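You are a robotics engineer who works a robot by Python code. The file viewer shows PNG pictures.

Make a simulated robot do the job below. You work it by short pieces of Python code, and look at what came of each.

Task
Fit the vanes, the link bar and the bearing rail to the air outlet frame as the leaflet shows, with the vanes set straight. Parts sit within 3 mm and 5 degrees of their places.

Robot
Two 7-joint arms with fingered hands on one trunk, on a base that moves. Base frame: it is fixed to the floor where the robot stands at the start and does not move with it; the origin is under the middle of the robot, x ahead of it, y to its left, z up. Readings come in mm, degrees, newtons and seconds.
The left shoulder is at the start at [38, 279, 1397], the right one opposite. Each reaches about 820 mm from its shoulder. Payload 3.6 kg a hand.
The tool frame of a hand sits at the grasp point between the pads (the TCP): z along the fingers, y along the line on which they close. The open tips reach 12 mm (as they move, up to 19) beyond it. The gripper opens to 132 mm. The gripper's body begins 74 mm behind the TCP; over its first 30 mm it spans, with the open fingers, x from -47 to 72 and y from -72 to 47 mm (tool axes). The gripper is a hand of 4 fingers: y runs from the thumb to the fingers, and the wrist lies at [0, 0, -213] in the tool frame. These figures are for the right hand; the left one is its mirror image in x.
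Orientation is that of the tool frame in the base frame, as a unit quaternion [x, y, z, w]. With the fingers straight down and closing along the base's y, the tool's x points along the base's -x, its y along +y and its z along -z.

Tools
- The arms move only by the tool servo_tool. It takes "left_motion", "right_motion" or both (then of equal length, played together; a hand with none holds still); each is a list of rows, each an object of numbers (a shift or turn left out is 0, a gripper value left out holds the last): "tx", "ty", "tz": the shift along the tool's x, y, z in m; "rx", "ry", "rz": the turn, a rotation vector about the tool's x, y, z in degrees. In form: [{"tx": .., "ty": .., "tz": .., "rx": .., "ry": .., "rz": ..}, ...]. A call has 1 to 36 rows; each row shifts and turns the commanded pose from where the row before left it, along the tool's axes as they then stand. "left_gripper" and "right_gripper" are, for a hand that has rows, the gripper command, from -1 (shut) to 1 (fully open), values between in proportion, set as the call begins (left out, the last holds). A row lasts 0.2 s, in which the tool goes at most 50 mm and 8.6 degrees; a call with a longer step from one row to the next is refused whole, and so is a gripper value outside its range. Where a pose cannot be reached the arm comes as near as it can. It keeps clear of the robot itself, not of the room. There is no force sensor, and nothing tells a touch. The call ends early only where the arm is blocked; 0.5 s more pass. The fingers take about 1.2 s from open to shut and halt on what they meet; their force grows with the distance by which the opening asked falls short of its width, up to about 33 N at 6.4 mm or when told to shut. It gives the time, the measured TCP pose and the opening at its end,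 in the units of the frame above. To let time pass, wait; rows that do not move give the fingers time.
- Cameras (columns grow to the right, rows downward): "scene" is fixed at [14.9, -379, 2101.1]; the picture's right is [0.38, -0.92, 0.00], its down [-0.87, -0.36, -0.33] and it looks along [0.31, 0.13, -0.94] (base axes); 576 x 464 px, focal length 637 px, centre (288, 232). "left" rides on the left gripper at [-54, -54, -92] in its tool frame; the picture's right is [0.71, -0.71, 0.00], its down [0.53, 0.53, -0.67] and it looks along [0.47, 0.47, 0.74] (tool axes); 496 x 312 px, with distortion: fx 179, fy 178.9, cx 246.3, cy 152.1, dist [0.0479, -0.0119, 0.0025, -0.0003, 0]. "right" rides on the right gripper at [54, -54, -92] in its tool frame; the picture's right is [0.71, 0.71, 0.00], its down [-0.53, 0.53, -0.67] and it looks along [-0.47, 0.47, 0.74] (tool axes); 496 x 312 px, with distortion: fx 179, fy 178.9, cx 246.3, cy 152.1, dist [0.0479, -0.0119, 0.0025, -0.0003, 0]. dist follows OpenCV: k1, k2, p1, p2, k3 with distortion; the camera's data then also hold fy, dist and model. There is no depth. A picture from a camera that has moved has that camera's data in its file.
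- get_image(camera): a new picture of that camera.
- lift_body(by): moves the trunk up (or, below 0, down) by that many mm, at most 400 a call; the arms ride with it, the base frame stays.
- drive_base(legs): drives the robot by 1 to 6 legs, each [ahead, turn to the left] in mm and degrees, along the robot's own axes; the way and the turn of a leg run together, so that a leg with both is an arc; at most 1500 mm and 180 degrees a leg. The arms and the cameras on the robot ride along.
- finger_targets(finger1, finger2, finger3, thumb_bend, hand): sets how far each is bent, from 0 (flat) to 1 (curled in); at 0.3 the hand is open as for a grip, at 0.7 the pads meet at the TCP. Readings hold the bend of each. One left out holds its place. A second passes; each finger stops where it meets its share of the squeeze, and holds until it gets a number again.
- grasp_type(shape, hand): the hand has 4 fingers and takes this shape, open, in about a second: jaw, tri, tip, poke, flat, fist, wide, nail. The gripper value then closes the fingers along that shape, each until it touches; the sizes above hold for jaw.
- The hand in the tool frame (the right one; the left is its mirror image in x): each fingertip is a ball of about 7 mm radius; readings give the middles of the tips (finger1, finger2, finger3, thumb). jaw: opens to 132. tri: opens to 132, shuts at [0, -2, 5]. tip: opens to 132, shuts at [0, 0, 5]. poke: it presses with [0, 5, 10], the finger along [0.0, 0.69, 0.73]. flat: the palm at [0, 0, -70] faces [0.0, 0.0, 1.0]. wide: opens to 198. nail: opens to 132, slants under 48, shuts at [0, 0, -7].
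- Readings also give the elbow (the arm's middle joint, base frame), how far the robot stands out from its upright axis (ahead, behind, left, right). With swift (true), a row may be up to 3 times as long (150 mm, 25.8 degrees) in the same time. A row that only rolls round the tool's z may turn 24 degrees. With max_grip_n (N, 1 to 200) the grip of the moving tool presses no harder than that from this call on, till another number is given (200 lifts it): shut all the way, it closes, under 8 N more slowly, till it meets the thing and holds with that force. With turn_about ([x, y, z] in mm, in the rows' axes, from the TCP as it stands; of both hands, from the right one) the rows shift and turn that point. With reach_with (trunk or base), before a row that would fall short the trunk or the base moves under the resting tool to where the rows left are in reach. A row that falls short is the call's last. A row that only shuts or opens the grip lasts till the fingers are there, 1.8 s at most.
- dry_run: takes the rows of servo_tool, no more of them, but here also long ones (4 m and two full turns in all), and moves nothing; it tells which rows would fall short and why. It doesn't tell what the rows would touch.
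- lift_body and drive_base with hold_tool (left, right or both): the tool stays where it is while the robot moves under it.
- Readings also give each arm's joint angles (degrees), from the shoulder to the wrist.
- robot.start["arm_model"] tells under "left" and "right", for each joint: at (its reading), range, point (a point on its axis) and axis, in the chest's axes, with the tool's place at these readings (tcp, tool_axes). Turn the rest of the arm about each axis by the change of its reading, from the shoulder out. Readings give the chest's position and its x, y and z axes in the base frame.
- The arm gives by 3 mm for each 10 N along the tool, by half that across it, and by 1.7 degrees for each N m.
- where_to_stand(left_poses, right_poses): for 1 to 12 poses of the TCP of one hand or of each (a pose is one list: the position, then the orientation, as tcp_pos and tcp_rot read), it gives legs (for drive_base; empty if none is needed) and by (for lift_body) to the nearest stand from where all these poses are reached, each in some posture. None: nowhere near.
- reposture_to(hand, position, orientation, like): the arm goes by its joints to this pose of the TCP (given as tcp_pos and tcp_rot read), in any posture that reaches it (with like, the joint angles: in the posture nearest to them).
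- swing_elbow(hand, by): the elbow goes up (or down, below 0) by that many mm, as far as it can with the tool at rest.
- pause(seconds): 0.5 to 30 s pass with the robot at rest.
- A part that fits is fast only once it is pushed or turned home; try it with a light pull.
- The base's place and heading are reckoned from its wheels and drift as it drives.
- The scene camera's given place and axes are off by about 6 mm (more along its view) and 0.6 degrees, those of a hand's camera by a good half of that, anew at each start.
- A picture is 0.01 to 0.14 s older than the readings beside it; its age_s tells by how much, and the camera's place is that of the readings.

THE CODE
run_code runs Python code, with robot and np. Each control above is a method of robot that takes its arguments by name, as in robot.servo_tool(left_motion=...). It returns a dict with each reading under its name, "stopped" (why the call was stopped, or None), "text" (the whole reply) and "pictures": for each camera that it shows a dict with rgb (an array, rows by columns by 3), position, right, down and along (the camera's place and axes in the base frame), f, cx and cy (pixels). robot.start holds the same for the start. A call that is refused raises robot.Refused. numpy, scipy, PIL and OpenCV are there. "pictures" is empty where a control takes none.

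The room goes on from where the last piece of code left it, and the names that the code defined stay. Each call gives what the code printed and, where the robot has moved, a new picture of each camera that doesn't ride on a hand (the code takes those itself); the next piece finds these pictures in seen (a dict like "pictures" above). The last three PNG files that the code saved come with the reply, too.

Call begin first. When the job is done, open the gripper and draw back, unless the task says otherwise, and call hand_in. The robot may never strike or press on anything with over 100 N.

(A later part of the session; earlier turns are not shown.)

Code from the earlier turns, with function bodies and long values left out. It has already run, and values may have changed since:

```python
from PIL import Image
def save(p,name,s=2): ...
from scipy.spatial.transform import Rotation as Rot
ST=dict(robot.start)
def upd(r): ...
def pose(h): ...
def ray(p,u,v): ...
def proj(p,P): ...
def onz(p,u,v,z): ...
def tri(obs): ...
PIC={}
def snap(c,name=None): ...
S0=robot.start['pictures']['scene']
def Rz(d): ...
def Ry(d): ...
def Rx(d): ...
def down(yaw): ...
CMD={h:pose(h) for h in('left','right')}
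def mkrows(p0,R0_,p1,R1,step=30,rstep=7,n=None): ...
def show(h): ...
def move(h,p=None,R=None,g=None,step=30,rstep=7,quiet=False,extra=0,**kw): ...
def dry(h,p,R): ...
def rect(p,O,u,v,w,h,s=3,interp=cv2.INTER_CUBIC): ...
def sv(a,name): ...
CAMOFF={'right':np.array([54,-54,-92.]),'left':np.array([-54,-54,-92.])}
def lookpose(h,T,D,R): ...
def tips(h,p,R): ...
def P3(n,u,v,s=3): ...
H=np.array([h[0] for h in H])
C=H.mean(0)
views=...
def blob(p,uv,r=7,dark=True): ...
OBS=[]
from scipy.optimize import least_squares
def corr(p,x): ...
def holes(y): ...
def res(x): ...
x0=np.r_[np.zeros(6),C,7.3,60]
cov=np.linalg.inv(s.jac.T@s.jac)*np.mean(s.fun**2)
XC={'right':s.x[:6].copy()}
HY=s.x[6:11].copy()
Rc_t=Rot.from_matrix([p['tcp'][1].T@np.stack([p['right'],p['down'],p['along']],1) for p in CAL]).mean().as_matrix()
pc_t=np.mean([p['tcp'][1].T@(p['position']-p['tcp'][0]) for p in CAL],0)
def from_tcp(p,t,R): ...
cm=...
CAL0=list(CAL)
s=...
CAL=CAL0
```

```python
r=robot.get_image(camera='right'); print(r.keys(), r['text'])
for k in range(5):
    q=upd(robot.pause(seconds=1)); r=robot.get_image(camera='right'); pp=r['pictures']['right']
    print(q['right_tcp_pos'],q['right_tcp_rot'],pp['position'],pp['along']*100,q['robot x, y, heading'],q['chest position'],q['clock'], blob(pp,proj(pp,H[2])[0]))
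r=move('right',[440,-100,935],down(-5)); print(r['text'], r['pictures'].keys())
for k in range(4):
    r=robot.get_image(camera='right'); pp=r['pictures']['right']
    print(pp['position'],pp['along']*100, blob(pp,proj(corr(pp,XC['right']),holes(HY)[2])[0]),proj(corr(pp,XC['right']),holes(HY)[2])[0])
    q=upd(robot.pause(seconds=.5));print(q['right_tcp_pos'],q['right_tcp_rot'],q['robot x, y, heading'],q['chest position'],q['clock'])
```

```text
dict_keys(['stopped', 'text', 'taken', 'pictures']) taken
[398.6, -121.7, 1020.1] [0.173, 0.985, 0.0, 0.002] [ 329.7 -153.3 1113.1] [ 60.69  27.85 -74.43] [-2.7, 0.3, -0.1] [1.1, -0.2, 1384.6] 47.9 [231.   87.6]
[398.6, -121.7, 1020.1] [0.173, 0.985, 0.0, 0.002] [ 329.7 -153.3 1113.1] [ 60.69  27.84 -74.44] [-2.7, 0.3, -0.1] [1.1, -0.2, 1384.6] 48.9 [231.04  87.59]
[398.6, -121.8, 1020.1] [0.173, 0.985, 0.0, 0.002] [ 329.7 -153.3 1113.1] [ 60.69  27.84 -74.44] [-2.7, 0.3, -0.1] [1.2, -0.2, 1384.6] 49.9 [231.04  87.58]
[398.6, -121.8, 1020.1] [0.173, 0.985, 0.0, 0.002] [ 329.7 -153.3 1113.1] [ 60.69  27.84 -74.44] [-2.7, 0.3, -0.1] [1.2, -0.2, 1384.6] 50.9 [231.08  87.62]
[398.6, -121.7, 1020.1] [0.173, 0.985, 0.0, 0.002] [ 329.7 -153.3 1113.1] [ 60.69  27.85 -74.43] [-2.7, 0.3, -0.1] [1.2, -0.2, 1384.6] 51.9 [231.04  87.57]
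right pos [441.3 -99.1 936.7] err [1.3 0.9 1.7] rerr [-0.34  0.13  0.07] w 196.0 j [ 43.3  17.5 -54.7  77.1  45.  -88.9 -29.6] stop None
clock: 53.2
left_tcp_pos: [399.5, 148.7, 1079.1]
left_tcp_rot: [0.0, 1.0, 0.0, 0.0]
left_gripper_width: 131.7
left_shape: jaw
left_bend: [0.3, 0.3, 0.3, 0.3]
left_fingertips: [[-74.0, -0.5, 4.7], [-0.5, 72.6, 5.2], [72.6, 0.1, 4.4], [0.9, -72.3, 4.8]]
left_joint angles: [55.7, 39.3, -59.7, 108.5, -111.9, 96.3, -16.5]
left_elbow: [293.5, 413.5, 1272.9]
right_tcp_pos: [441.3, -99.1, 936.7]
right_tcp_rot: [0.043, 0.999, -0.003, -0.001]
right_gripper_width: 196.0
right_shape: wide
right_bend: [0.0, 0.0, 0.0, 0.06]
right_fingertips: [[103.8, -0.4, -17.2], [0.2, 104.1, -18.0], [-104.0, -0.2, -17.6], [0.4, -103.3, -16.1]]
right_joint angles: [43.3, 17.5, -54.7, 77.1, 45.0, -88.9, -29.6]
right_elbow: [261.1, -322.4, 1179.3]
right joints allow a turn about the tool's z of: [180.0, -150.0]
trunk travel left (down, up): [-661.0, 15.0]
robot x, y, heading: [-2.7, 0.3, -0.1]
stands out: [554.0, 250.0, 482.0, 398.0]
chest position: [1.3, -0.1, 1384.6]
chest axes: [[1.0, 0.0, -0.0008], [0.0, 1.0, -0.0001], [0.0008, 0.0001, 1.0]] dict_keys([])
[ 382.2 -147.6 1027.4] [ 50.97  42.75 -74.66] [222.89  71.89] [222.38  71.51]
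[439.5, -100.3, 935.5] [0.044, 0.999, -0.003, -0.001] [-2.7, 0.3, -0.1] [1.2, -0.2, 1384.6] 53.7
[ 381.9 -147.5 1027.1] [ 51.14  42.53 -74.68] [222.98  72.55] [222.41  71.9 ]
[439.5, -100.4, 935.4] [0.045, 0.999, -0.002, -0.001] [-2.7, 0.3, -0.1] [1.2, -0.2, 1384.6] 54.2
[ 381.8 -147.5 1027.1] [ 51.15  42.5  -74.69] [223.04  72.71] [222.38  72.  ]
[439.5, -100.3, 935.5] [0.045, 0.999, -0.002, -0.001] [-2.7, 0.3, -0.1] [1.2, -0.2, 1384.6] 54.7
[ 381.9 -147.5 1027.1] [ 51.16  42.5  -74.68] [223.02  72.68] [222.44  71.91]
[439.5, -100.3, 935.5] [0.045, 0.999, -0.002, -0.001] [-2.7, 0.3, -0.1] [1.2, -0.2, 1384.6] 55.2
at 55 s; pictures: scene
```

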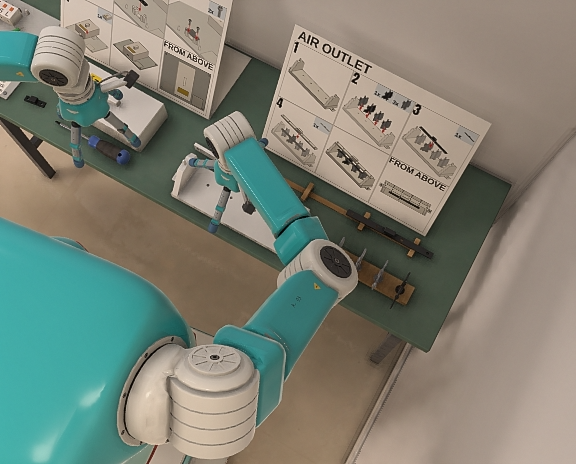

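```python
def go(h,p=None,R=None,wait=1.0,quiet=False,**kw):
    r=move(h,p,R,quiet=True,**kw); st=r['stopped']
    upd(robot.pause(seconds=wait)); ST['stopped']=st
    if not quiet: show(h)
    return r
views2=views[::-1]+[(-50,0,0,[490,-110,935]),(-50,0,0,[480,-40,935]),(-50,0,0,[480,-150,935]),(-70,0,0,[470,-100,925]),(-30,0,0,[470,-100,925]),(-50,0,0,[400,-100,925])]
CAL=[];cm=[]
for i,(yaw,rx,ry,P) in enumerate(views2):
    R=Rx(rx)@Ry(ry)@down(yaw)
    go('right',P,R); p=snap('right','D%d'%i); p['cmd']=CMD['right']; CAL.append(p)
def getobs(CAL,xc,Hh):
    OBS=[]
    for i,p in enumerate(CAL):
        uv=proj(corr(p,xc),Hh)
        for j in range(4):
            b=blob(p,uv[j],7)
            if b is not None:
                b=blob(p,b,7)
                if b is not None: OBS.append((i,j,b))
    return OBS
OBS=getobs(CAL,XC['right'],holes(HY)); print(len(OBS))
CAL0=list(CAL)
Rc_t=Rot.from_matrix([p['tcp'][1].T@np.stack([p['right'],p['down'],p['along']],1) for p in CAL]).mean().as_matrix()
pcs=np.array([p['tcp'][1].T@(p['position']-p['tcp'][0]) for p in CAL]);pc_t=pcs.mean(0);print(pc_t,pcs.std(0))
for name,L in [('cmd',[from_tcp(p,*p['cmd']) for p in CAL0]),('tcp',[from_tcp(p,*p['tcp']) for p in CAL0]),('given',CAL0)]:
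    CAL=L; s=least_squares(res,x0); print(name,s.x, np.sqrt(np.mean(s.fun**2)))
for (i,j,b),r in zip(OBS,s.fun[:-6].reshape(-1,2)): print(i,j,r,end='; ')
```

```text
right pos [ 400.2 -121.2 1022.7] err [ 0.2 -1.2  2.7] rerr [-0.04 -0.23  0.19] w 196.0 j [  42.2   25.6  -50.   100.9   49.9 -103.3   -5.5] stop None
right pos [449.3 -71.7 963.1] err [-0.7 -1.7  3.1] rerr [ 0.09 -0.11 -0.15] w 196.0 j [ 46.5  24.4 -58.1  81.2  60.3 -74.6 -74.4] stop None
right pos [449.5 -71.6 936. ] err [-0.5 -1.6  1. ] rerr [-0.22 -0.08 -0.12] w 196.0 j [ 51.8  16.4 -65.5  71.   54.  -81.8 -69.5] stop None
right pos [ 438.8 -101.1  937.1] err [-1.2 -1.1  2.1] rerr [ 0.01  0.34 -0.16] w 196.0 j [ 44.4  19.  -57.1  77.6  47.5 -87.3 -28.1] stop None
right pos [419.  -90.5 949.9] err [-1.  -0.5 -0.1] rerr [ 0.1   0.18 -0.04] w 196.0 j [  44.4   11.1  -45.9   67.    50.6 -100.3    8.3] stop None
right pos [437.7 -90.9 950.7] err [-2.3 -0.9  0.7] rerr [ 0.08 -0.02  0.04] w 196.0 j [  48.8    7.3  -57.5   67.    35.5 -102.5   18.2] stop None
right pos [469.7 -92.1 952.2] err [-0.3 -2.1  2.2] rerr [-0.21  0.18  0.16] w 196.0 j [ 40.2  19.  -56.4  86.3  27.9 -83.3  21.9] stop None
right pos [449.5 -91.1 950.3] err [-0.5 -1.1  0.3] rerr [-0.03  0.16  0.03] w 196.0 j [ 32.9  13.9 -34.7  80.3  41.9 -88.5  46. ] stop None
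right pos [449.8 -89.7 951.2] err [-0.2  0.3  1.2] rerr [ 0.24  0.12 -0.05] w 196.0 j [  44.1    1.7  -28.8   56.2   33.1 -104.    85.9] stop None
right pos [ 449.4 -123.   937.2] err [-0.6 -3.   2.2] rerr [ 0.03  0.25 -0.01] w 196.0 j [ 33.2   9.4 -33.9  77.   26.7 -98.   90.1] stop None
right pos [ 448.4 -110.5  936.2] err [-1.6 -0.5  1.2] rerr [-0.06  0.41  0.22] w 196.0 j [ 38.   13.4 -43.3  75.8  35.7 -93.8  52.1] stop None
right pos [449.1 -91.2 936.7] err [-0.9 -1.2  1.7] rerr [-0.06  0.15  0.05] w 196.0 j [ 43.6  14.9 -52.5  73.6  43.3 -89.1  13.3] stop None
right pos [ 489.6 -113.2  935.6] err [-0.4 -3.2  0.6] rerr [-0.06  0.15  0.05] w 196.0 j [ 47.5  14.6 -50.4  63.5  45.5 -85.8   6.1] stop None
right pos [478.9 -42.  935.4] err [-1.1 -2.   0.4] rerr [-0.06  0.15  0.05] w 196.0 j [ 50.8   4.9 -51.9  55.7  43.2 -84.7   9.9] stop None
right pos [ 477.1 -150.2  937.1] err [-2.9 -0.2  2.1] rerr [-0.06  0.15  0.05] w 196.0 j [ 44.1  21.4 -50.6  71.8  47.1 -86.7   6.5] stop None
right pos [ 466.6 -101.2  925.7] err [-3.4 -1.2  0.7] rerr [0.01 0.41 0.04] w 196.0 j [ 43.5  13.  -48.8  67.2  41.3 -87.6  27.8] stop None
right pos [ 468.5 -101.9  925. ] err [-1.5 -1.9  0. ] rerr [-0.05  0.25 -0.02] w 196.0 j [ 47.   15.7 -55.7  67.   47.7 -84.1  -9. ] stop None
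right pos [ 400.7 -101.9  926. ] err [ 0.7 -1.9  1. ] rerr [0.15 0.06 0.05] w 196.0 j [ 37.5  19.4 -55.1  86.2  41.7 -90.9  19.2] stop None
64
[ 54.11 -53.66 -91.56] [0.85 0.84 0.94]
cmd [  2.13  -1.62  -3.13  -0.52   0.3   -0.04 454.34 -91.66 812.65   7.21
  60.59] 0.6321514174864136
tcp [  3.69   3.36  -2.28   0.36  -0.39   0.64 453.12 -93.18 816.91   8.04
  60.18] 0.5884543446097878
given [  4.73   1.8   -1.4    0.08  -0.28  -0.   453.53 -92.76 816.35   7.45
  59.93] 0.51014369922476
0 1 [0.24 0.24]; 0 2 [0.09 0.22]; 0 3 [-0.03  0.13]; 1 0 [0.25 0.12]; 1 1 [0.1  0.24]; 2 1 [ 1.14 -0.18]; 2 2 [ 1.27 -0.29]; 3 0 [-0.52 -1.12]; 3 1 [ 0.36 -0.5 ]; 3 2 [ 0.19 -0.39]; 3 3 [ 0.37 -0.4 ]; 4 0 [0.05 0.59]; 4 1 [-0.2   0.41]; 4 2 [-0.2  0.5]; 4 3 [-0.31  0.35]; 5 0 [ 0.16 -0.21]; 5 1 [ 0.2 -0.1]; 5 2 [ 0.4  -0.07]; 5 3 [0.51 0.18]; 6 0 [0.25 0.22]; 6 1 [-0.1   0.27]; 6 2 [-0.21  0.25]; 6 3 [-0.23  0.25]; 7 0 [-0.68 -1.06]; 7 1 [-0.52 -0.87]; 7 2 [-0.55 -0.79]; 7 3 [-0.52 -0.79]; 8 1 [ 0.05 -0.15]; 8 2 [0.29 0.13]; 8 3 [0.27 0.18]; 9 1 [-0.61 -0.39]; 9 2 [-0.18 -0.14]; 9 3 [-0.2  -0.17]; 10 1 [ 0.02 -0.13]; 10 2 [ 0.12 -0.11]; 10 3 [ 0.24 -0.33]; 11 0 [0.13 1.09]; 11 1 [0.25 0.74]; 11 2 [0.45 0.82]; 11 3 [0.57 0.75]; 12 0 [ 0.36 -0.97]; 12 1 [ 0.22 -0.87]; 12 2 [ 0.25 -0.82]; 12 3 [ 0.51 -0.8 ]; 13 0 [-0.17  0.06]; 13 1 [-0.48  0.18]; 13 2 [-0.47  0.2 ]; 13 3 [-0.29  0.07]; 14 0 [-1.34  0.61]; 14 1 [-1.12  0.4 ]; 14 2 [-0.94  0.29]; 14 3 [-0.66  0.15]; 15 0 [0.8  0.01]; 15 1 [0.78 0.29]; 15 2 [0.67 0.46]; 15 3 [1.05 0.51]; 16 0 [-0.54  0.3 ]; 16 1 [-0.85  0.2 ]; 16 2 [-0.99 -0.04]; 16 3 [-1.06 -0.14]; 17 0 [0.33 0.48]; 17 1 [0.36 0.33]; 17 2 [0.41 0.09]; 17 3 [ 0.92 -0.  ];
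at 99 s; pictures: scene
```

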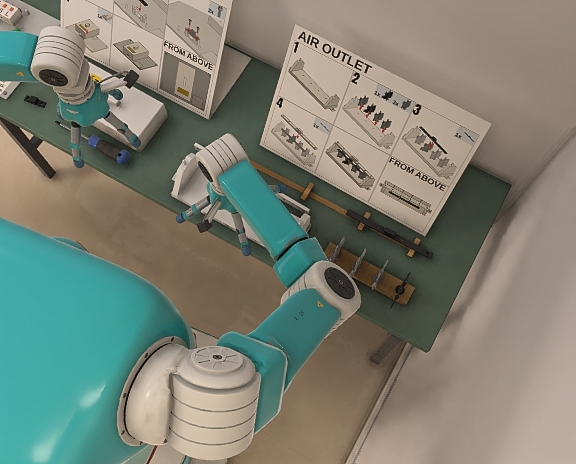

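```python
CALR=list(CAL0)
e=np.mean([p['tcp'][0]-p['cmd'][0] for p in CALR],0); print('mean err',e)
er=np.mean([np.degrees(Rot.from_matrix(p['cmd'][1].T@p['tcp'][1]).as_rotvec()) for p in CALR],0); print(er)
er=np.mean([np.degrees(Rot.from_matrix(p['tcp'][1]@p['cmd'][1].T).as_rotvec()) for p in CALR],0); print(er)
go('right',[400,-400,1000],down(-7.4))
upd(robot.grasp_type(shape='wide',hand='left'))
go('left',[430,-60,960],down(-90))
p=snap('left','L1'); save(p,'a.png',2)
for yaw,rx,ry,P in [(-142,0,0,[430,-90,935]),(-142,0,-25,[430,-90,950]),(-50,0,0,[450,-90,935]),(0,0,0,[450,-90,935]),(-180,0,0,[450,-90,935])]:
    dry('left',P,Rx(rx)@Ry(ry)@down(yaw))
```

```text
mean err [-1.01 -1.39  1.28]
[ 0.14  0.04 -0.03]
[-0.01  0.14  0.02]
STOPPED clock: 101.7
left_tcp_pos: [399.3, 149.0, 1079.1]
left_tcp_rot: [0.0, 1.0, 0.0, 0.0]
left_gripper_width: 131.7
left_shape: jaw
left_bend: [0.3, 0.3, 0.3, 0.3]
left_fingertips: [[-74.0, -0.5, 4.7], [-0.5, 72.6, 5.2], [72.6, 0.1, 4.4], [0.9, -72.3, 4.8]]
left_joint angles: [55.7, 39.4, -59.7, 108.5, -111.9, 96.4, -16.5]
left_elbow: [292.5, 415.0, 1270.5]
right_tcp_pos: [399.2, -351.6, 989.6]
right_tcp_rot: [0.121, 0.993, 0.0, 0.0]
right_gripper_width: 196.0
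right_shape: wide
right_bend: [0.0, 0.0, 0.0, 0.06]
right_fingertips: [[103.8, -0.4, -17.2], [0.2, 104.1, -18.0], [-104.0, -0.2, -17.6], [0.
right pos [ 398.9 -351.3  989.7] err [-0.3  0.3  0.1] rerr [ 0.    0.   -0.11] w 196.0 j [ 30.5  59.4 -46.7 103.7  62.9 -82.7 -33. ] stop stopped in row 11 (right hand): the arm was blocked; the commanded pose is now the measured one
left pos [426.8 -60.5 959.6] err [-3.2 -0.5 -0.4] rerr [ 0.08 -0.08  0.16] w 197.3 j [  67.9   -1.6  -80.3   53.7 -111.1   74.6 -110. ] stop None
left hand would fall short: row 5, 6, 7 (row 5: the arm would meet the robot's body; short by 5.0 mm and 7.0 degrees; the last pose is in reach with the trunk moved by -100.0 mm; with reach_with the robot looks for a place from which the rows are in reach)
left fingertips at the last pose, as now bent (base frame): [[349.0, -155.0, 949.0], [492.0, -172.0, 949.0], [510.0, -29.0, 949.0], [365.0, -10.0, 951.0]]
every row is in reach
left fingertips at the last pose, as now bent (base frame): [[350.0, -155.0, 928.0], [480.0, -172.0, 989.0], [496.0, -29.0, 996.0], [364.0, -10.0, 937.0]]
left hand would fall short: row 3, 4, 5 (row 3: the arm would meet the robot's body; short by 8.0 mm and 7.0 degrees; the last pose is in reach with the trunk moved by -150.0 mm; with reach_with the robot looks for a place from which the rows are in reach)
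left fingertips at the last pose, as now bent (base frame): [[515.0, -170.0, 949.0], [528.0, -26.0, 949.0], [384.0, -14.0, 949.0], [370.0, -159.0, 951.0]]
left hand would fall short: row 6, 7, 8, 9, 10, 11, 12 (row 6: the arm would meet the robot's body; short by 3.0 mm and 6.0 degrees; the last pose is in reach with the trunk moved by -150.0 mm; with reach_with the robot looks for a place from which the rows are in reach)
left fingertips at the last pose, as now bent (base frame): [[552.0, -92.0, 949.0], [449.0, 10.0, 949.0], [348.0, -92.0, 949.0], [450.0, -196.0, 951.0]]
left hand would fall short: row 6, 7, 8, 9, 10, 11, 12 (row 6: the arm would meet the robot's body; short by 2.0 mm and 4.0 degrees; the last pose is in reach with the trunk moved by -150.0 mm; with reach_with the robot looks for a place from which the rows are in reach)
left fingertips at the last pose, as now bent (base frame): [[348.0, -92.0, 949.0], [450.0, -194.0, 949.0], [552.0, -92.0, 949.0], [449.0, 12.0, 951.0]]
at 108 s; pictures: scene, a.png
```

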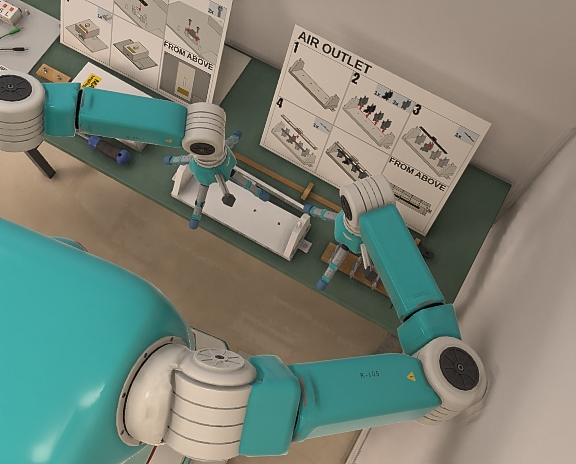

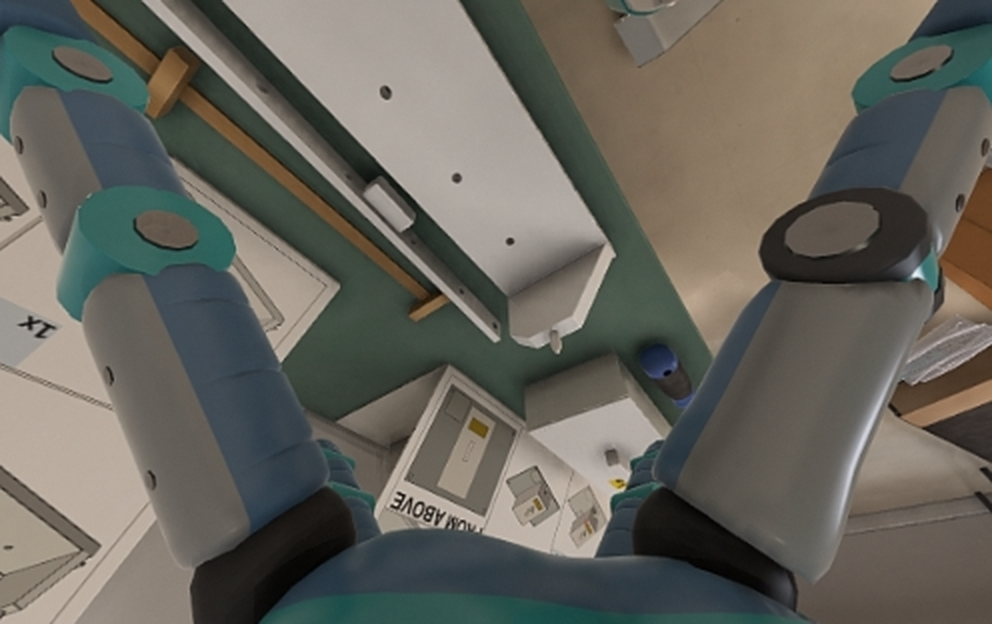

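```python
print(ST['right_elbow'],ST['stands out'],ST['left_elbow'])
print('table',onz(S0,511,185,800),onz(S0,428,352,800),onz(S0,0,115,800))
S=seen['scene']
print('wall base',onz(S0,1110/3,1275/3,0),onz(S0,1055/3,1380/3,0),onz(S0,1190/3,1090/3,0))
r=upd(robot.swing_elbow(hand='right',by=-60)); print(r['stopped'],ST['right_elbow'],ST['stands out'],ST['right_joint angles']); show('right')
```

```text
[172.1, -521.7, 1252.3] [539.0, 252.0, 355.0, 601.0] [304.5, 187.7, 1260.6]
table [ 732.92 -617.19  800.  ] [ 310.68 -563.76  800.  ] [448.96 524.11 800.  ]
wall base [ 203.99 -580.85    0.  ] [  84.31 -564.2     0.  ] [ 418.35 -594.71    0.  ]
None [146.2, -496.5, 1192.3] [539.0, 252.0, 355.0, 576.0] [20.5, 48.0, -28.1, 103.1, 52.4, -95.6, -41.3]
right pos [ 399.3 -352.4  988.4] err [ 0.1 -0.8 -1.2] rerr [ 0.13  0.1  -0.11] w 196.0 j [ 20.5  48.  -28.1 103.1  52.4 -95.6 -41.3] stop None
at 109 s; pictures: scene
```

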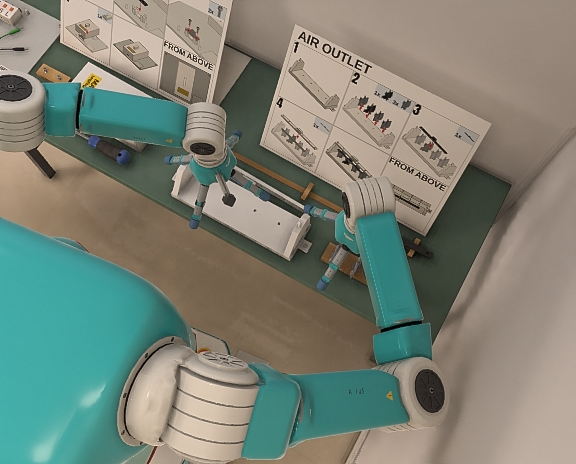

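```python
r=upd(robot.swing_elbow(hand='right',by=-60)); print(r['stopped'],ST['right_elbow'],ST['stands out'],ST['right_joint angles']); show('right')
from scipy.spatial.transform import Slerp
def show(h):
    p,R=pose(h);pc,Rc=CMD[h]
    e=np.degrees(Rot.from_matrix(R@Rc.T).as_rotvec())
    print(h,'pos',p,'err',p-pc,'rerr',np.round(e,1),'w',ST[h+'_gripper_width'],'j',np.round(ST[h+'_joint angles']),'out',ST['stands out'][3],'stop',ST['stopped'])
class Halt(Exception): pass
def go(h,p=None,R=None,wait=1.0,quiet=False,**kw):
    p0,R0_=CMD[h]
    p=p0.copy() if p is None else np.array(p,float); R=R0_ if R is None else R
    n=1
    if h=='right' and min(p[1],p0[1])<-200:
        ang=np.degrees(np.linalg.norm(Rot.from_matrix(R0_.T@R).as_rotvec()))
        n=max(1,int(np.ceil(np.linalg.norm(p-p0)/60)),int(np.ceil(ang/21)))
    sl=Slerp([0,1],Rot.from_matrix([R0_,R]))
    for k in range(1,n+1):
        r=move(h,p0+(p-p0)*k/n,sl(k/n).as_matrix() if k<n else R,quiet=True,**kw)
        if r['stopped']: show(h); raise Halt(r['stopped'])
        if 'short' in r['text']: print(r['text'][:300]); 
        if h=='right' and ST['stands out'][3]>560 and k<n:
            upd(robot.swing_elbow(hand='right',by=-30)); print('elbow lowered; out',ST['stands out'][3])
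            if ST['stands out'][3]>565: raise Halt('wall')
    if wait: upd(robot.pause(seconds=wait))
    if not quiet: show(h)
    return r
go('right',[400,-370,1000],down(-7.4))
print(ST['right_elbow'])
```

```text
None [130.8, -435.0, 1131.9] [539.0, 252.0, 355.0, 507.0] [14.6, 31.2, -10.1, 102.8, 35.5, -108.9, -55.4]
right pos [ 398.8 -351.6  987.8] err [-0.4  0.  -1.8] rerr [ 0.36  0.07 -0.13] w 196.0 j [  14.6   31.2  -10.1  102.8   35.5 -108.9  -55.4] stop None
right pos [ 399.7 -369.3  998.7] err [-0.3  0.7 -1.3] rerr [ 0.2  0.1 -0.1] w 196.0 j [  16.   37.  -12.  103.   41. -107.  -60.] out 534.0 stop None
[133.8, -460.1, 1147.7]
at 111 s; pictures: scene
```

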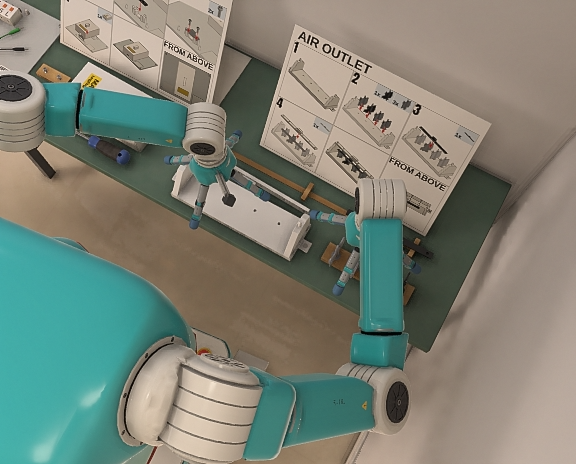

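```python
go('left',[400,40,1000],down(-30))
go('right',[420,-260,950],down(-7.4))
r=upd(robot.grasp_type(shape='tip',hand='right')); print(ST['right_fingertips'],ST['right_bend'])
r=move('right',g=-0.7,extra=6); print(ST['right_fingertips'],ST['right_bend'])
p=snap('right'); save(p,'a.png',3)
r=move('right',g=-1,extra=6); print(ST['right_fingertips'],ST['right_bend'])
p=snap('right'); save(p,'b.png',3)
p=snap('left'); save(p,'c.png',3)
```

```text
left pos [399.7  37.9 998.6] err [-0.3 -2.1 -1.4] rerr [0.2 0.2 0.1] w 196.4 j [  59.   20.  -72.   88. -118.   87.  -43.] out 534.0 stop None
right pos [ 419.8 -258.9  949.9] err [-0.2  1.1 -0.1] rerr [ 0.2  0.1 -0.1] w 196.0 j [  22.   27.  -26.   95.   34. -101.  -50.] out 477.0 stop None
[[94.1, -0.5, -6.9], [-0.6, 71.1, 7.0], [-94.4, 0.0, -7.2], [-0.5, -72.7, 4.2]] [0.07, 0.31, 0.07, 0.23]
right pos [ 419.8 -258.8  950. ] err [-0.2  1.2  0. ] rerr [ 0.2  0.1 -0.1] w 19.0 j [  22.   27.  -26.   95.   34. -101.  -50.] out 477.0 stop None
[[93.3, -0.3, -6.5], [0.2, 15.5, 4.6], [-93.4, 0.4, -5.9], [0.0, -17.3, 5.0]] [0.08, 0.64, 0.08, 0.64]
right pos [ 419.8 -258.8  950. ] err [-0.2  1.2  0. ] rerr [ 0.2  0.1 -0.1] w 0.0 j [  22.   27.  -26.   95.   34. -101.  -50.] out 477.0 stop None
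[[80.6, 0.1, 1.8], [0.1, 2.1, 3.4], [-81.4, -0.2, 2.0], [0.2, -3.4, 3.6]] [0.2, 0.72, 0.2, 0.7]
at 125 s; pictures: scene, a.png, b.png, c.png
```

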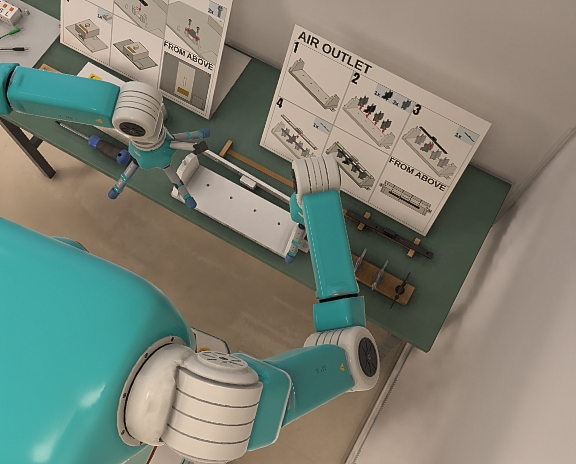

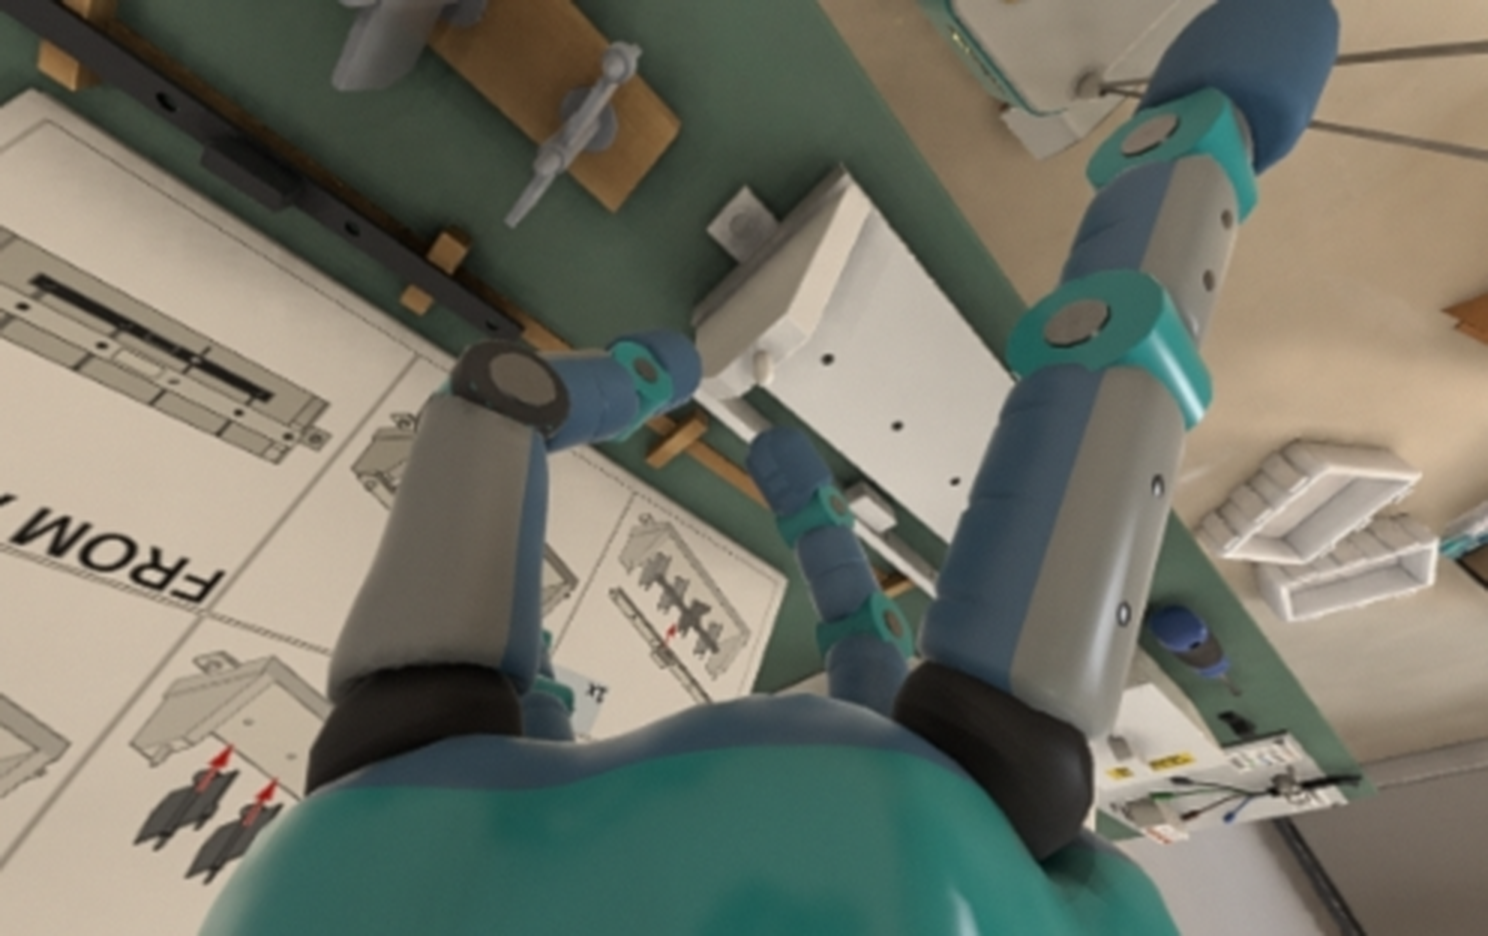

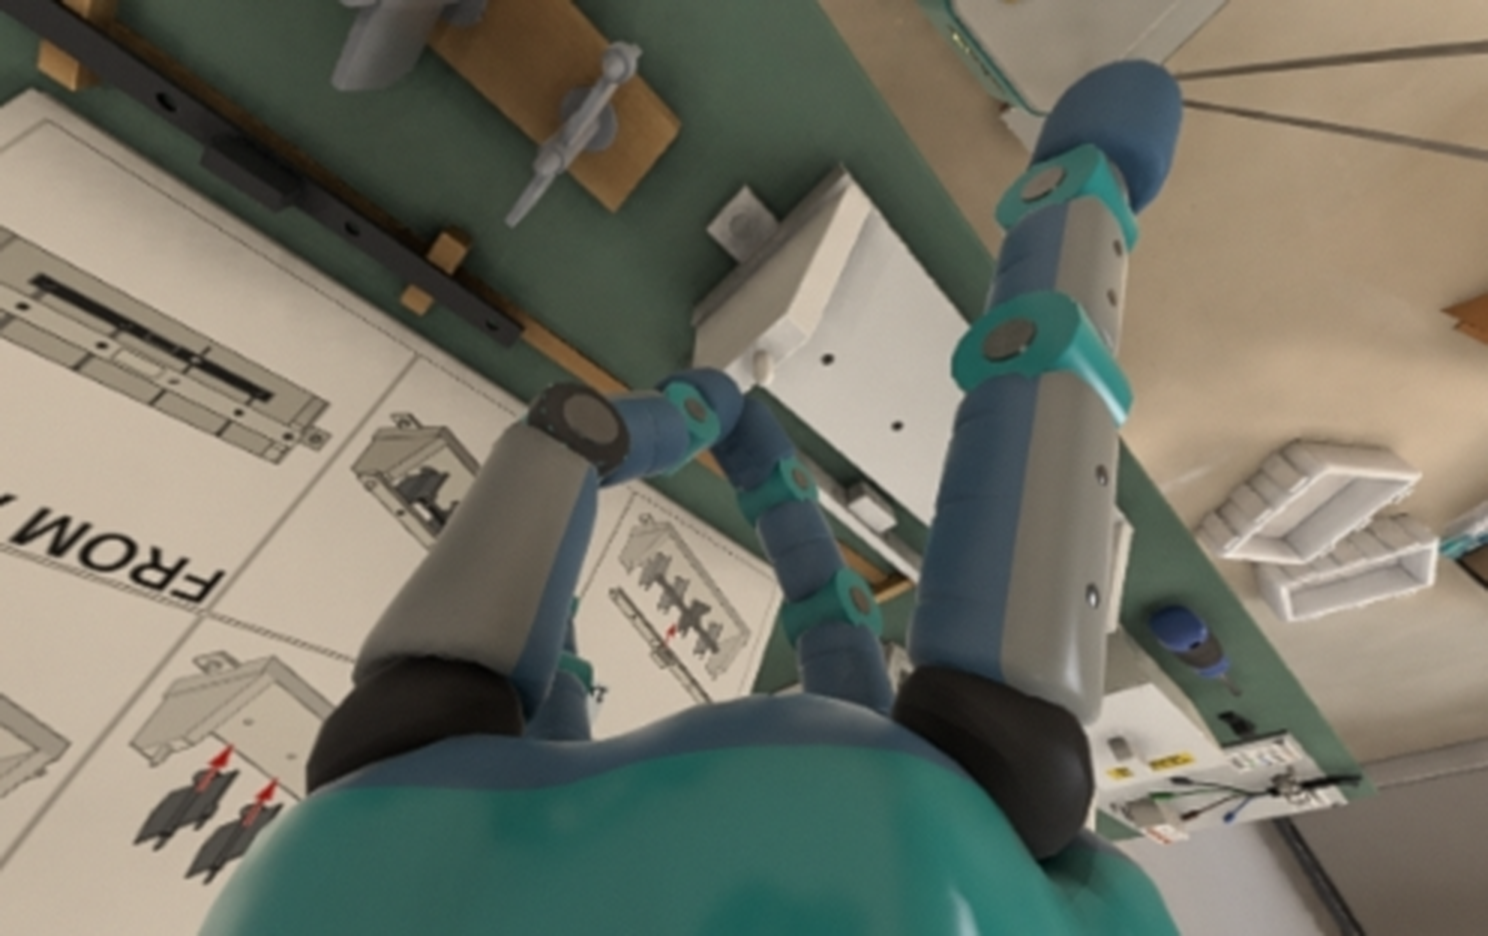

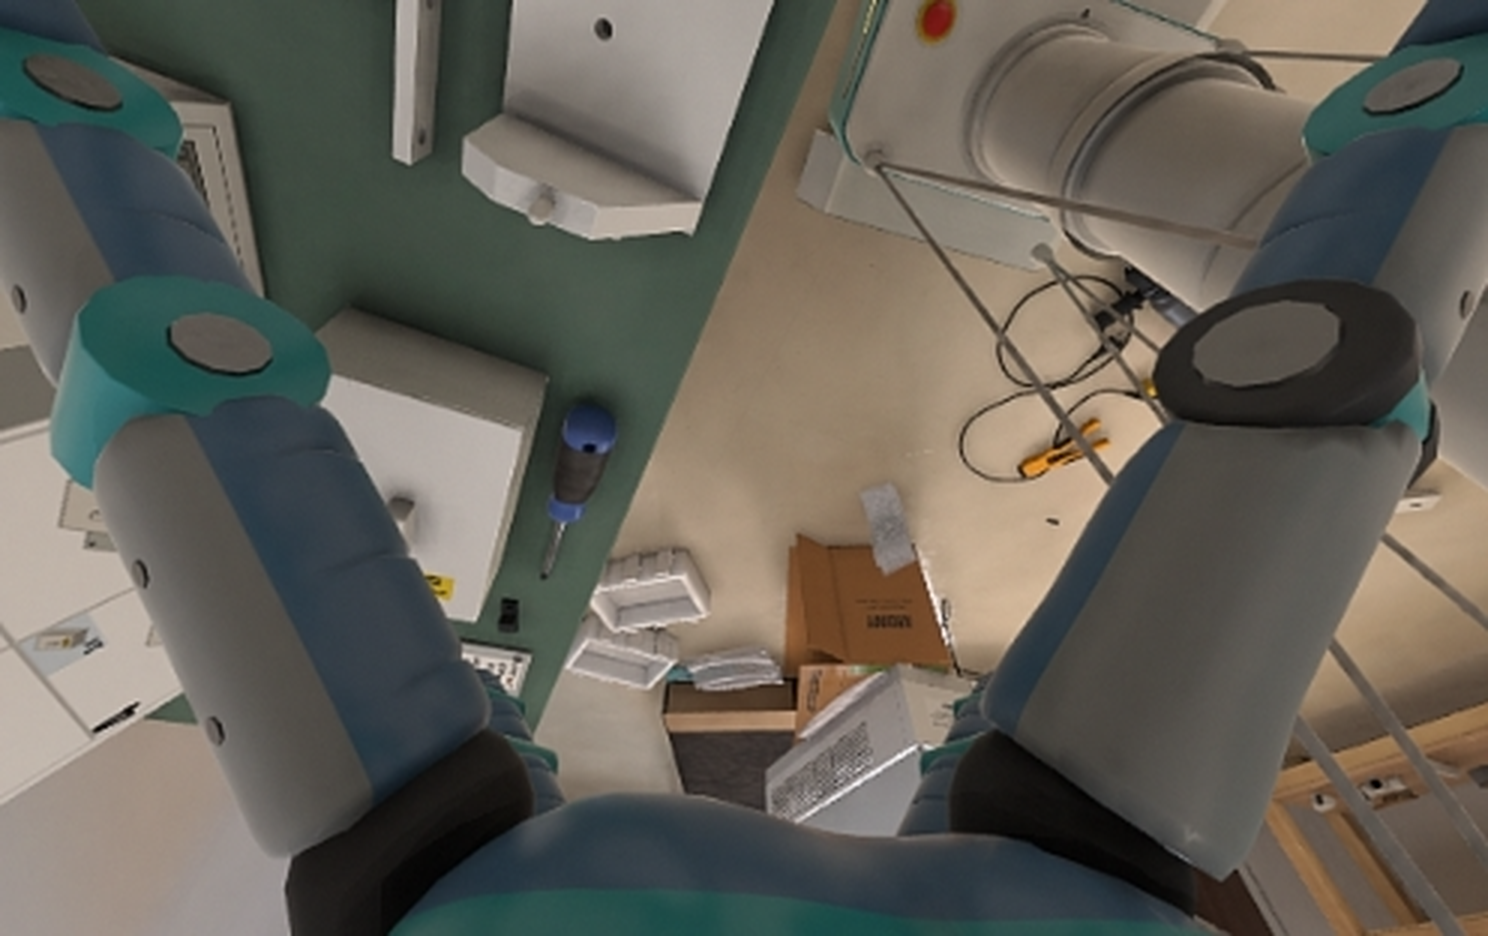

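```python
pc_t=np.array([54.,-53.8,-91.7])
def axes(p): 
    U,_,Vt=np.linalg.svd(np.stack([p['right'],p['down'],p['along']],1)); return U@Vt
def fuse(ps,w):
    q=dict(ps[0]); w=np.array(w,float)/sum(w)
    q['position']=sum(wi*np.array(p['position']) for wi,p in zip(w,ps))
    q['right'],q['down'],q['along']=Rot.from_matrix([axes(p) for p in ps]).mean(w).as_matrix().T
    return q
bias=np.array([-1.01,-1.39,1.28]); Rb=Ry(0.14)
set2=[fuse([p,from_tcp(p,*p['tcp']),from_tcp(p,p['cmd'][0]+bias,Rb@p['cmd'][1])],[1,1,1]) for p in CALR]
set1=[fuse([PIC[n],from_tcp(PIC[n],*PIC[n]['tcp'])],[1,1]) for n in ['C%d'%i for i in range(12)]+['F1','F2','F4','V2']]
for L in (set2,set1,set1+set2):
    CAL=L; OBS=getobs(CAL,XC['right'],holes(HY)); s=least_squares(res,x0,loss='soft_l1',f_scale=.5); print(s.x, np.sqrt(np.mean(s.fun**2)))
XC['right']=s.x[:6].copy(); HY=s.x[6:11].copy()
O=HY[:3].copy(); A=np.array([np.sin(np.radians(HY[3])),np.cos(np.radians(HY[3])),0]); N=np.array([A[1],-A[0],0]); Z=np.array([0,0,1.])
def W(n,a,z): return O+n*N+a*A+z*Z
def F(P): return (np.array(P)-O)@np.stack([N,A,Z],1)
def cp(n): 
    p=PIC[n] if isinstance(n,str) else n
    if p['cam']=='right': p=fuse([p,from_tcp(p,*p['tcp'])],[1,1])
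    return corr(p,XC[p['cam']])
def T(*o,s=3):
    X,e=tri([(cp(n),(u+.5)/s-.5,(v+.5)/s-.5) for n,u,v in o]); return F(X),e
print('v1 top',T(('F2',330,61),('F3',944,84),('V1',953,355),('V2',678,379)))
print('v2 top',T(('F2',135,40),('F3',744,72),('V1',797,353),('V2',528,374)))
print('v3 top',T(('F3',539,68),('V1',642,347),('V2',367,364)))
print('v4 top',T(('F3',320,52),('V1',483,340)))
print('v1 crank',T(('V1',977,254),('V2',676,281)))
print('v3 crank',T(('V1',636,243),('V2',333,268)))
print('cheek pin R',T(('F2',706,93),('V2',949,402)))
print('link holes',T(('F3',480,314),('V1',551,445)),T(('F3',875,329),('V1',889,453),('V2',724,466),('F2',552,319)))
print('rail end R top',T(('F1',443,273),('F2',733,246),('F4',489,430)))
print('rail end R bottom near',T(('F1',458,239),('F2',738,211),('F4',498,396)))
print('stand',T(('F1',539,382),('F2',774,362),('F4',560,499)),T(('F1',946,395),('F4',911,509)))
print('leaflet',T(('F3',549,370),('V1',604,479),('V2',455,490)),T(('F1',831,422),('F4',814,524),('V1',1300,515)))
```

```text
[  3.44   0.89  -2.29  -0.1   -0.08   0.22 453.22 -93.03 815.74   7.55
  60.23] 0.33703302775290306
[  3.02   0.34  -1.29  -0.08   0.08   0.11 453.11 -93.01 815.65   7.39
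  59.93] 0.29919196177480945
[  3.28   0.46  -1.72  -0.12  -0.     0.14 453.17 -93.02 815.73   7.45
  60.04] 0.33207494605854687
v1 top (array([  -2.88, -230.68,   65.91]), [0.68, 2.12, 0.68, 0.97])
v2 top (array([  -2.44, -279.68,   63.11]), [3.39, 2.79, 2.38, 2.13])
v3 top (array([  -3.32, -329.83,   66.66]), [0.58, 1.1, 0.75])
v4 top (array([  -4.63, -377.81,   70.16]), [0.18, 0.18])
v1 crank (array([ -32.44, -230.19,   58.86]), [0.17, 0.17])
v3 crank (array([ -32.14, -330.37,   59.34]), [0.02, 0.02])
cheek pin R (array([  -0.93, -140.25,   72.3 ]), [0.7, 0.7])
link holes (array([  92.47, -392.44,    7.24]), [0.4, 0.4]) (array([  97.78, -214.81,   -0.01]), [1.22, 0.17, 0.42, 0.74])
rail end R top (array([  58.65, -131.93,    8.13]), [0.28, 0.1, 0.36])
rail end R bottom near (array([  50.62, -130.46,   -9.35]), [0.3, 0.17, 0.43])
stand (array([ 119.28, -109.76,   -2.79]), [0.68, 0.1, 0.59]) (array([117.4 ,  99.38,  -0.43]), [0.13, 0.13])
leaflet (array([ 131.35, -373.73,   -8.76]), [0.94, 0.61, 0.83]) (array([145.12,  45.66, -10.1 ]), [0.34, 0.33, 0.66])
at 125 s; pictures: none, as the robot has not moved
```

```python
def camR(h,az,el,roll=0):
    # tool z at azimuth az (deg, base), el below horizontal; camera on underside; roll about tool z
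    z=np.array([np.cos(np.radians(el))*np.cos(np.radians(az)),np.cos(np.radians(el))*np.sin(np.radians(az)),-np.sin(np.radians(el))])
    c=-Z-z*(-Z@z); c/=np.linalg.norm(c)
    ct=CAMOFF[h].copy(); ct[2]=0; ct/=np.linalg.norm(ct)
    return np.stack([c,np.cross(z,c),z],1)@Rz(roll)@np.stack([ct,np.cross(Z,ct),Z],1).T
def campose(h,C,R): return np.array(C)-R@CAMOFF[h]
upd(robot.grasp_type(shape='jaw',hand='left')); move('left',g=-0.9,extra=5); print(ST['left_fingertips'])
upd(robot.grasp_type(shape='jaw',hand='right'))
for az,el,roll in [(-40,25,0),(-40,25,45),(-40,25,-45),(-40,15,90),(-40,15,-90)]:
    R=camR('left',az,el,roll); P=campose('left',W(-185,95,70),R); print(az,el,roll,F(P),P-213*R[:,2]); dry('left',P,R)
```

```text
left pos [399.7  38.  998.5] err [-0.3 -2.  -1.5] rerr [0.2 0.2 0.1] w 7.0 j [  59.   20.  -72.   88. -118.   87.  -43.] out 477.0 stop None
[[-9.9, 0.1, 5.3], [-0.2, 10.1, 5.1], [9.3, -0.3, 4.4], [-0.4, -9.8, 4.6]]
-40 25 0 [-87.51  32.78 100.33] [ 222.77   74.92 1006.08]
left hand would fall short: row 14, 15, 16, 17, 18, 19 (row 14: the arm would meet the robot's body; short by 3.0 mm and 3.0 degrees; another posture of the arm reaches the last pose; with reach_with the robot looks for a place from which the rows are in reach)
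left fingertips at the last pose, as now bent (base frame): [[367.0, -58.0, 906.0], [371.0, -61.0, 919.0], [381.0, -51.0, 919.0], [376.0, -47.0, 906.0]]
-40 25 45 [-124.53   -7.66   80.06] [180.81  39.63 985.81]
every row is in reach
left fingertips at the last pose, as now bent (base frame): [[328.0, -87.0, 883.0], [325.0, -97.0, 892.0], [335.0, -92.0, 901.0], [338.0, -82.0, 892.0]]
-40 25 -45 [-66.43  83.38  80.06] [250.23 122.36 985.81]
left hand would fall short: row 11, 12, 13, 14, 15 (row 11: the arm would meet the robot's body; short by 7.0 mm and 8.0 degrees; another posture of the arm reaches the last pose; with reach_with the robot looks for a place from which the rows are in reach)
left fingertips at the last pose, as now bent (base frame): [[394.0, -14.0, 892.0], [404.0, -9.0, 901.0], [407.0, 1.0, 892.0], [398.0, -4.0, 883.0]]
-40 15 90 [-151.18  -17.18   46.19] [143.43  41.8  917.05]
every row is in reach
left fingertips at the last pose, as now bent (base frame): [[308.0, -89.0, 852.0], [298.0, -100.0, 852.0], [301.0, -102.0, 866.0], [310.0, -91.0, 866.0]]
-40 15 -90 [-69.01 111.56  46.19] [241.6  158.8  917.05]
left hand would fall short: row 6, 7, 8, 9, 10, 11, 12 (row 6: joint 5 at its end (1 is at the shoulder); short by 4.0 mm and 3.0 degrees; another posture of the arm reaches the last pose; with reach_with the robot looks for a place from which the rows are in reach)
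left fingertips at the last pose, as now bent (base frame): [[399.0, 15.0, 866.0], [408.0, 26.0, 866.0], [405.0, 28.0, 852.0], [396.0, 17.0, 852.0]]
at 131 s; pictures: scene
```

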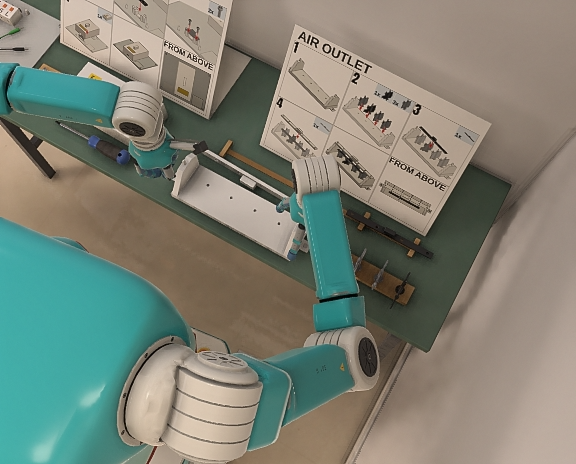

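```python
RO=camR('left',-25,14,90); PO=campose('left',W(-185,85,50),RO); print(F(PO),PO,PO-213*RO[:,2])
r=dry('left',[340,-30,960],RO)
if 'every row' in r['text']:
    go('left',[340,-30,960],RO)
    r=dry('left',PO,RO)
    if 'every row' in r['text']:
        go('left',PO,RO)
p=snap('left','O1'); save(p,'a.png',3)
```

```text
[-122.91  -14.73   27.74] [329.38 -91.68 843.47] [142.07  -4.34 895.  ]
left hand would fall short: row 18, 19 (row 18: the arm would meet the robot's body; short by 5.0 mm and 8.0 degrees; another posture of the arm reaches the last pose; with reach_with the robot looks for a place from which the rows are in reach)
left fingertips at the last pose, as now bent (base frame): [[345.0, -27.0, 950.0], [339.0, -40.0, 950.0], [342.0, -41.0, 964.0], [348.0, -28.0, 964.0]]
at 131 s; pictures: scene, a.png
```

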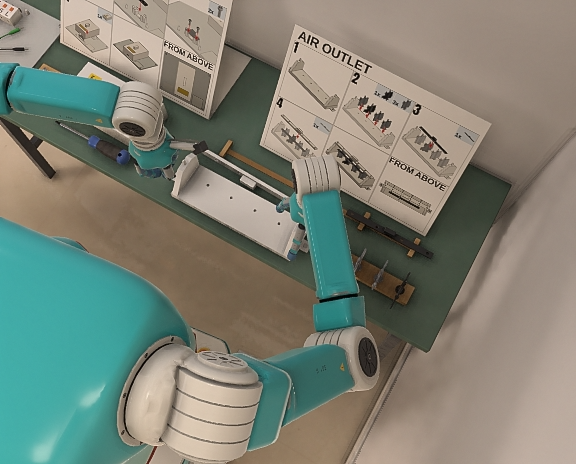

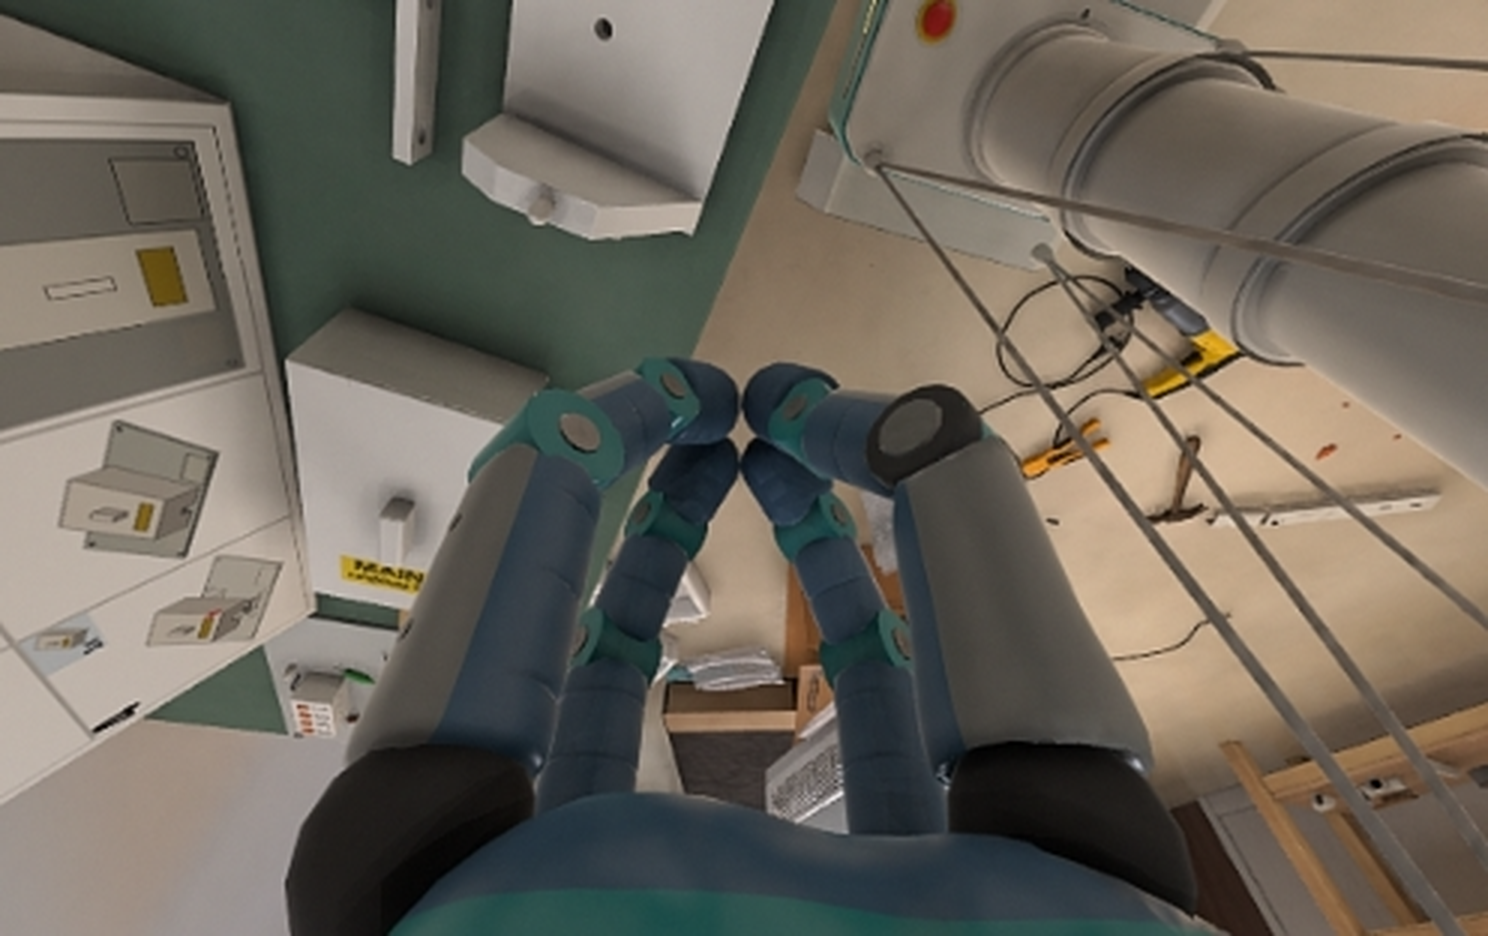

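```python
def dry2(h,*wps):
    p0,R0_=CMD[h]; rows=[]
    for p,R in wps:
        rows+=mkrows(p0,R0_,p,R,90,16); p0,R0_=np.array(p,float),R
    r=robot.dry_run(**{h+'_motion':rows}); t=r['text'].split('\n')[0]; print(len(rows),t[:260]); return 'every row' in t
for az,el,roll,C_ in [(-35,15,90,(-175,110,55)),(-40,18,80,(-165,125,60)),(-35,20,70,(-180,110,60)),(-45,15,90,(-165,135,55))]:
    R=camR('left',az,el,roll); P=campose('left',W(*C_),R); print(az,el,roll,F(P),P-213*R[:,2]); dry2('left',(P+[20,60,90],R),(P,R))
```

```text
-35 15 90 [-131.53    1.19   31.19] [154.37  43.23 902.05]
11 every row is in reach
-40 18 80 [-128.25   12.33   44.18] [172.41  66.05 925.73]
11 every row is in reach
-35 20 70 [-128.62    2.26   53.08] [161.97  40.71 941.66]
12 every row is in reach
-45 15 90 [-141.08   20.3    31.19] [170.42  90.89 902.05]
11 every row is in reach
at 131 s; pictures: scene
```

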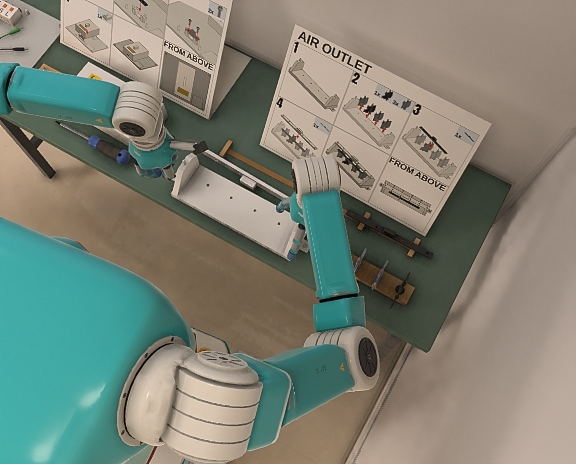

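```python
RO=camR('left',-33,15,90); PO=campose('left',W(-155,170,60),RO); print(F(PO))
if dry2('left',(PO+[0,20,110],RO),(PO,RO)):
    go('left',PO+[0,20,110],RO); go('left',PO,RO)
p=snap('left','O1')
def savel(p,name,s=3,k=-1):
    im=Image.fromarray(np.rot90(p['rgb'],k)); im.resize((im.width*s,im.height*s),Image.LANCZOS).save(name)
save(p,'a.png',3)
```

```text
[-107.76   62.77   36.19]
11 every row is in reach
left pos [354.5   2.2 959.4] err [ 0.04 -1.   -2.52] rerr [-0.2  0.1 -0.3] w 6.7 j [ -22.   -5.  -32.   98. -142.   10.   -8.] out 477.0 stop None
left pos [352.7 -19.  850.2] err [-1.76 -2.2  -1.72] rerr [-0.2  0.  -0.1] w 6.7 j [  -3.    2.  -49.   64. -133.  -20.    3.] out 477.0 stop None
at 139 s; pictures: scene, a.png
```

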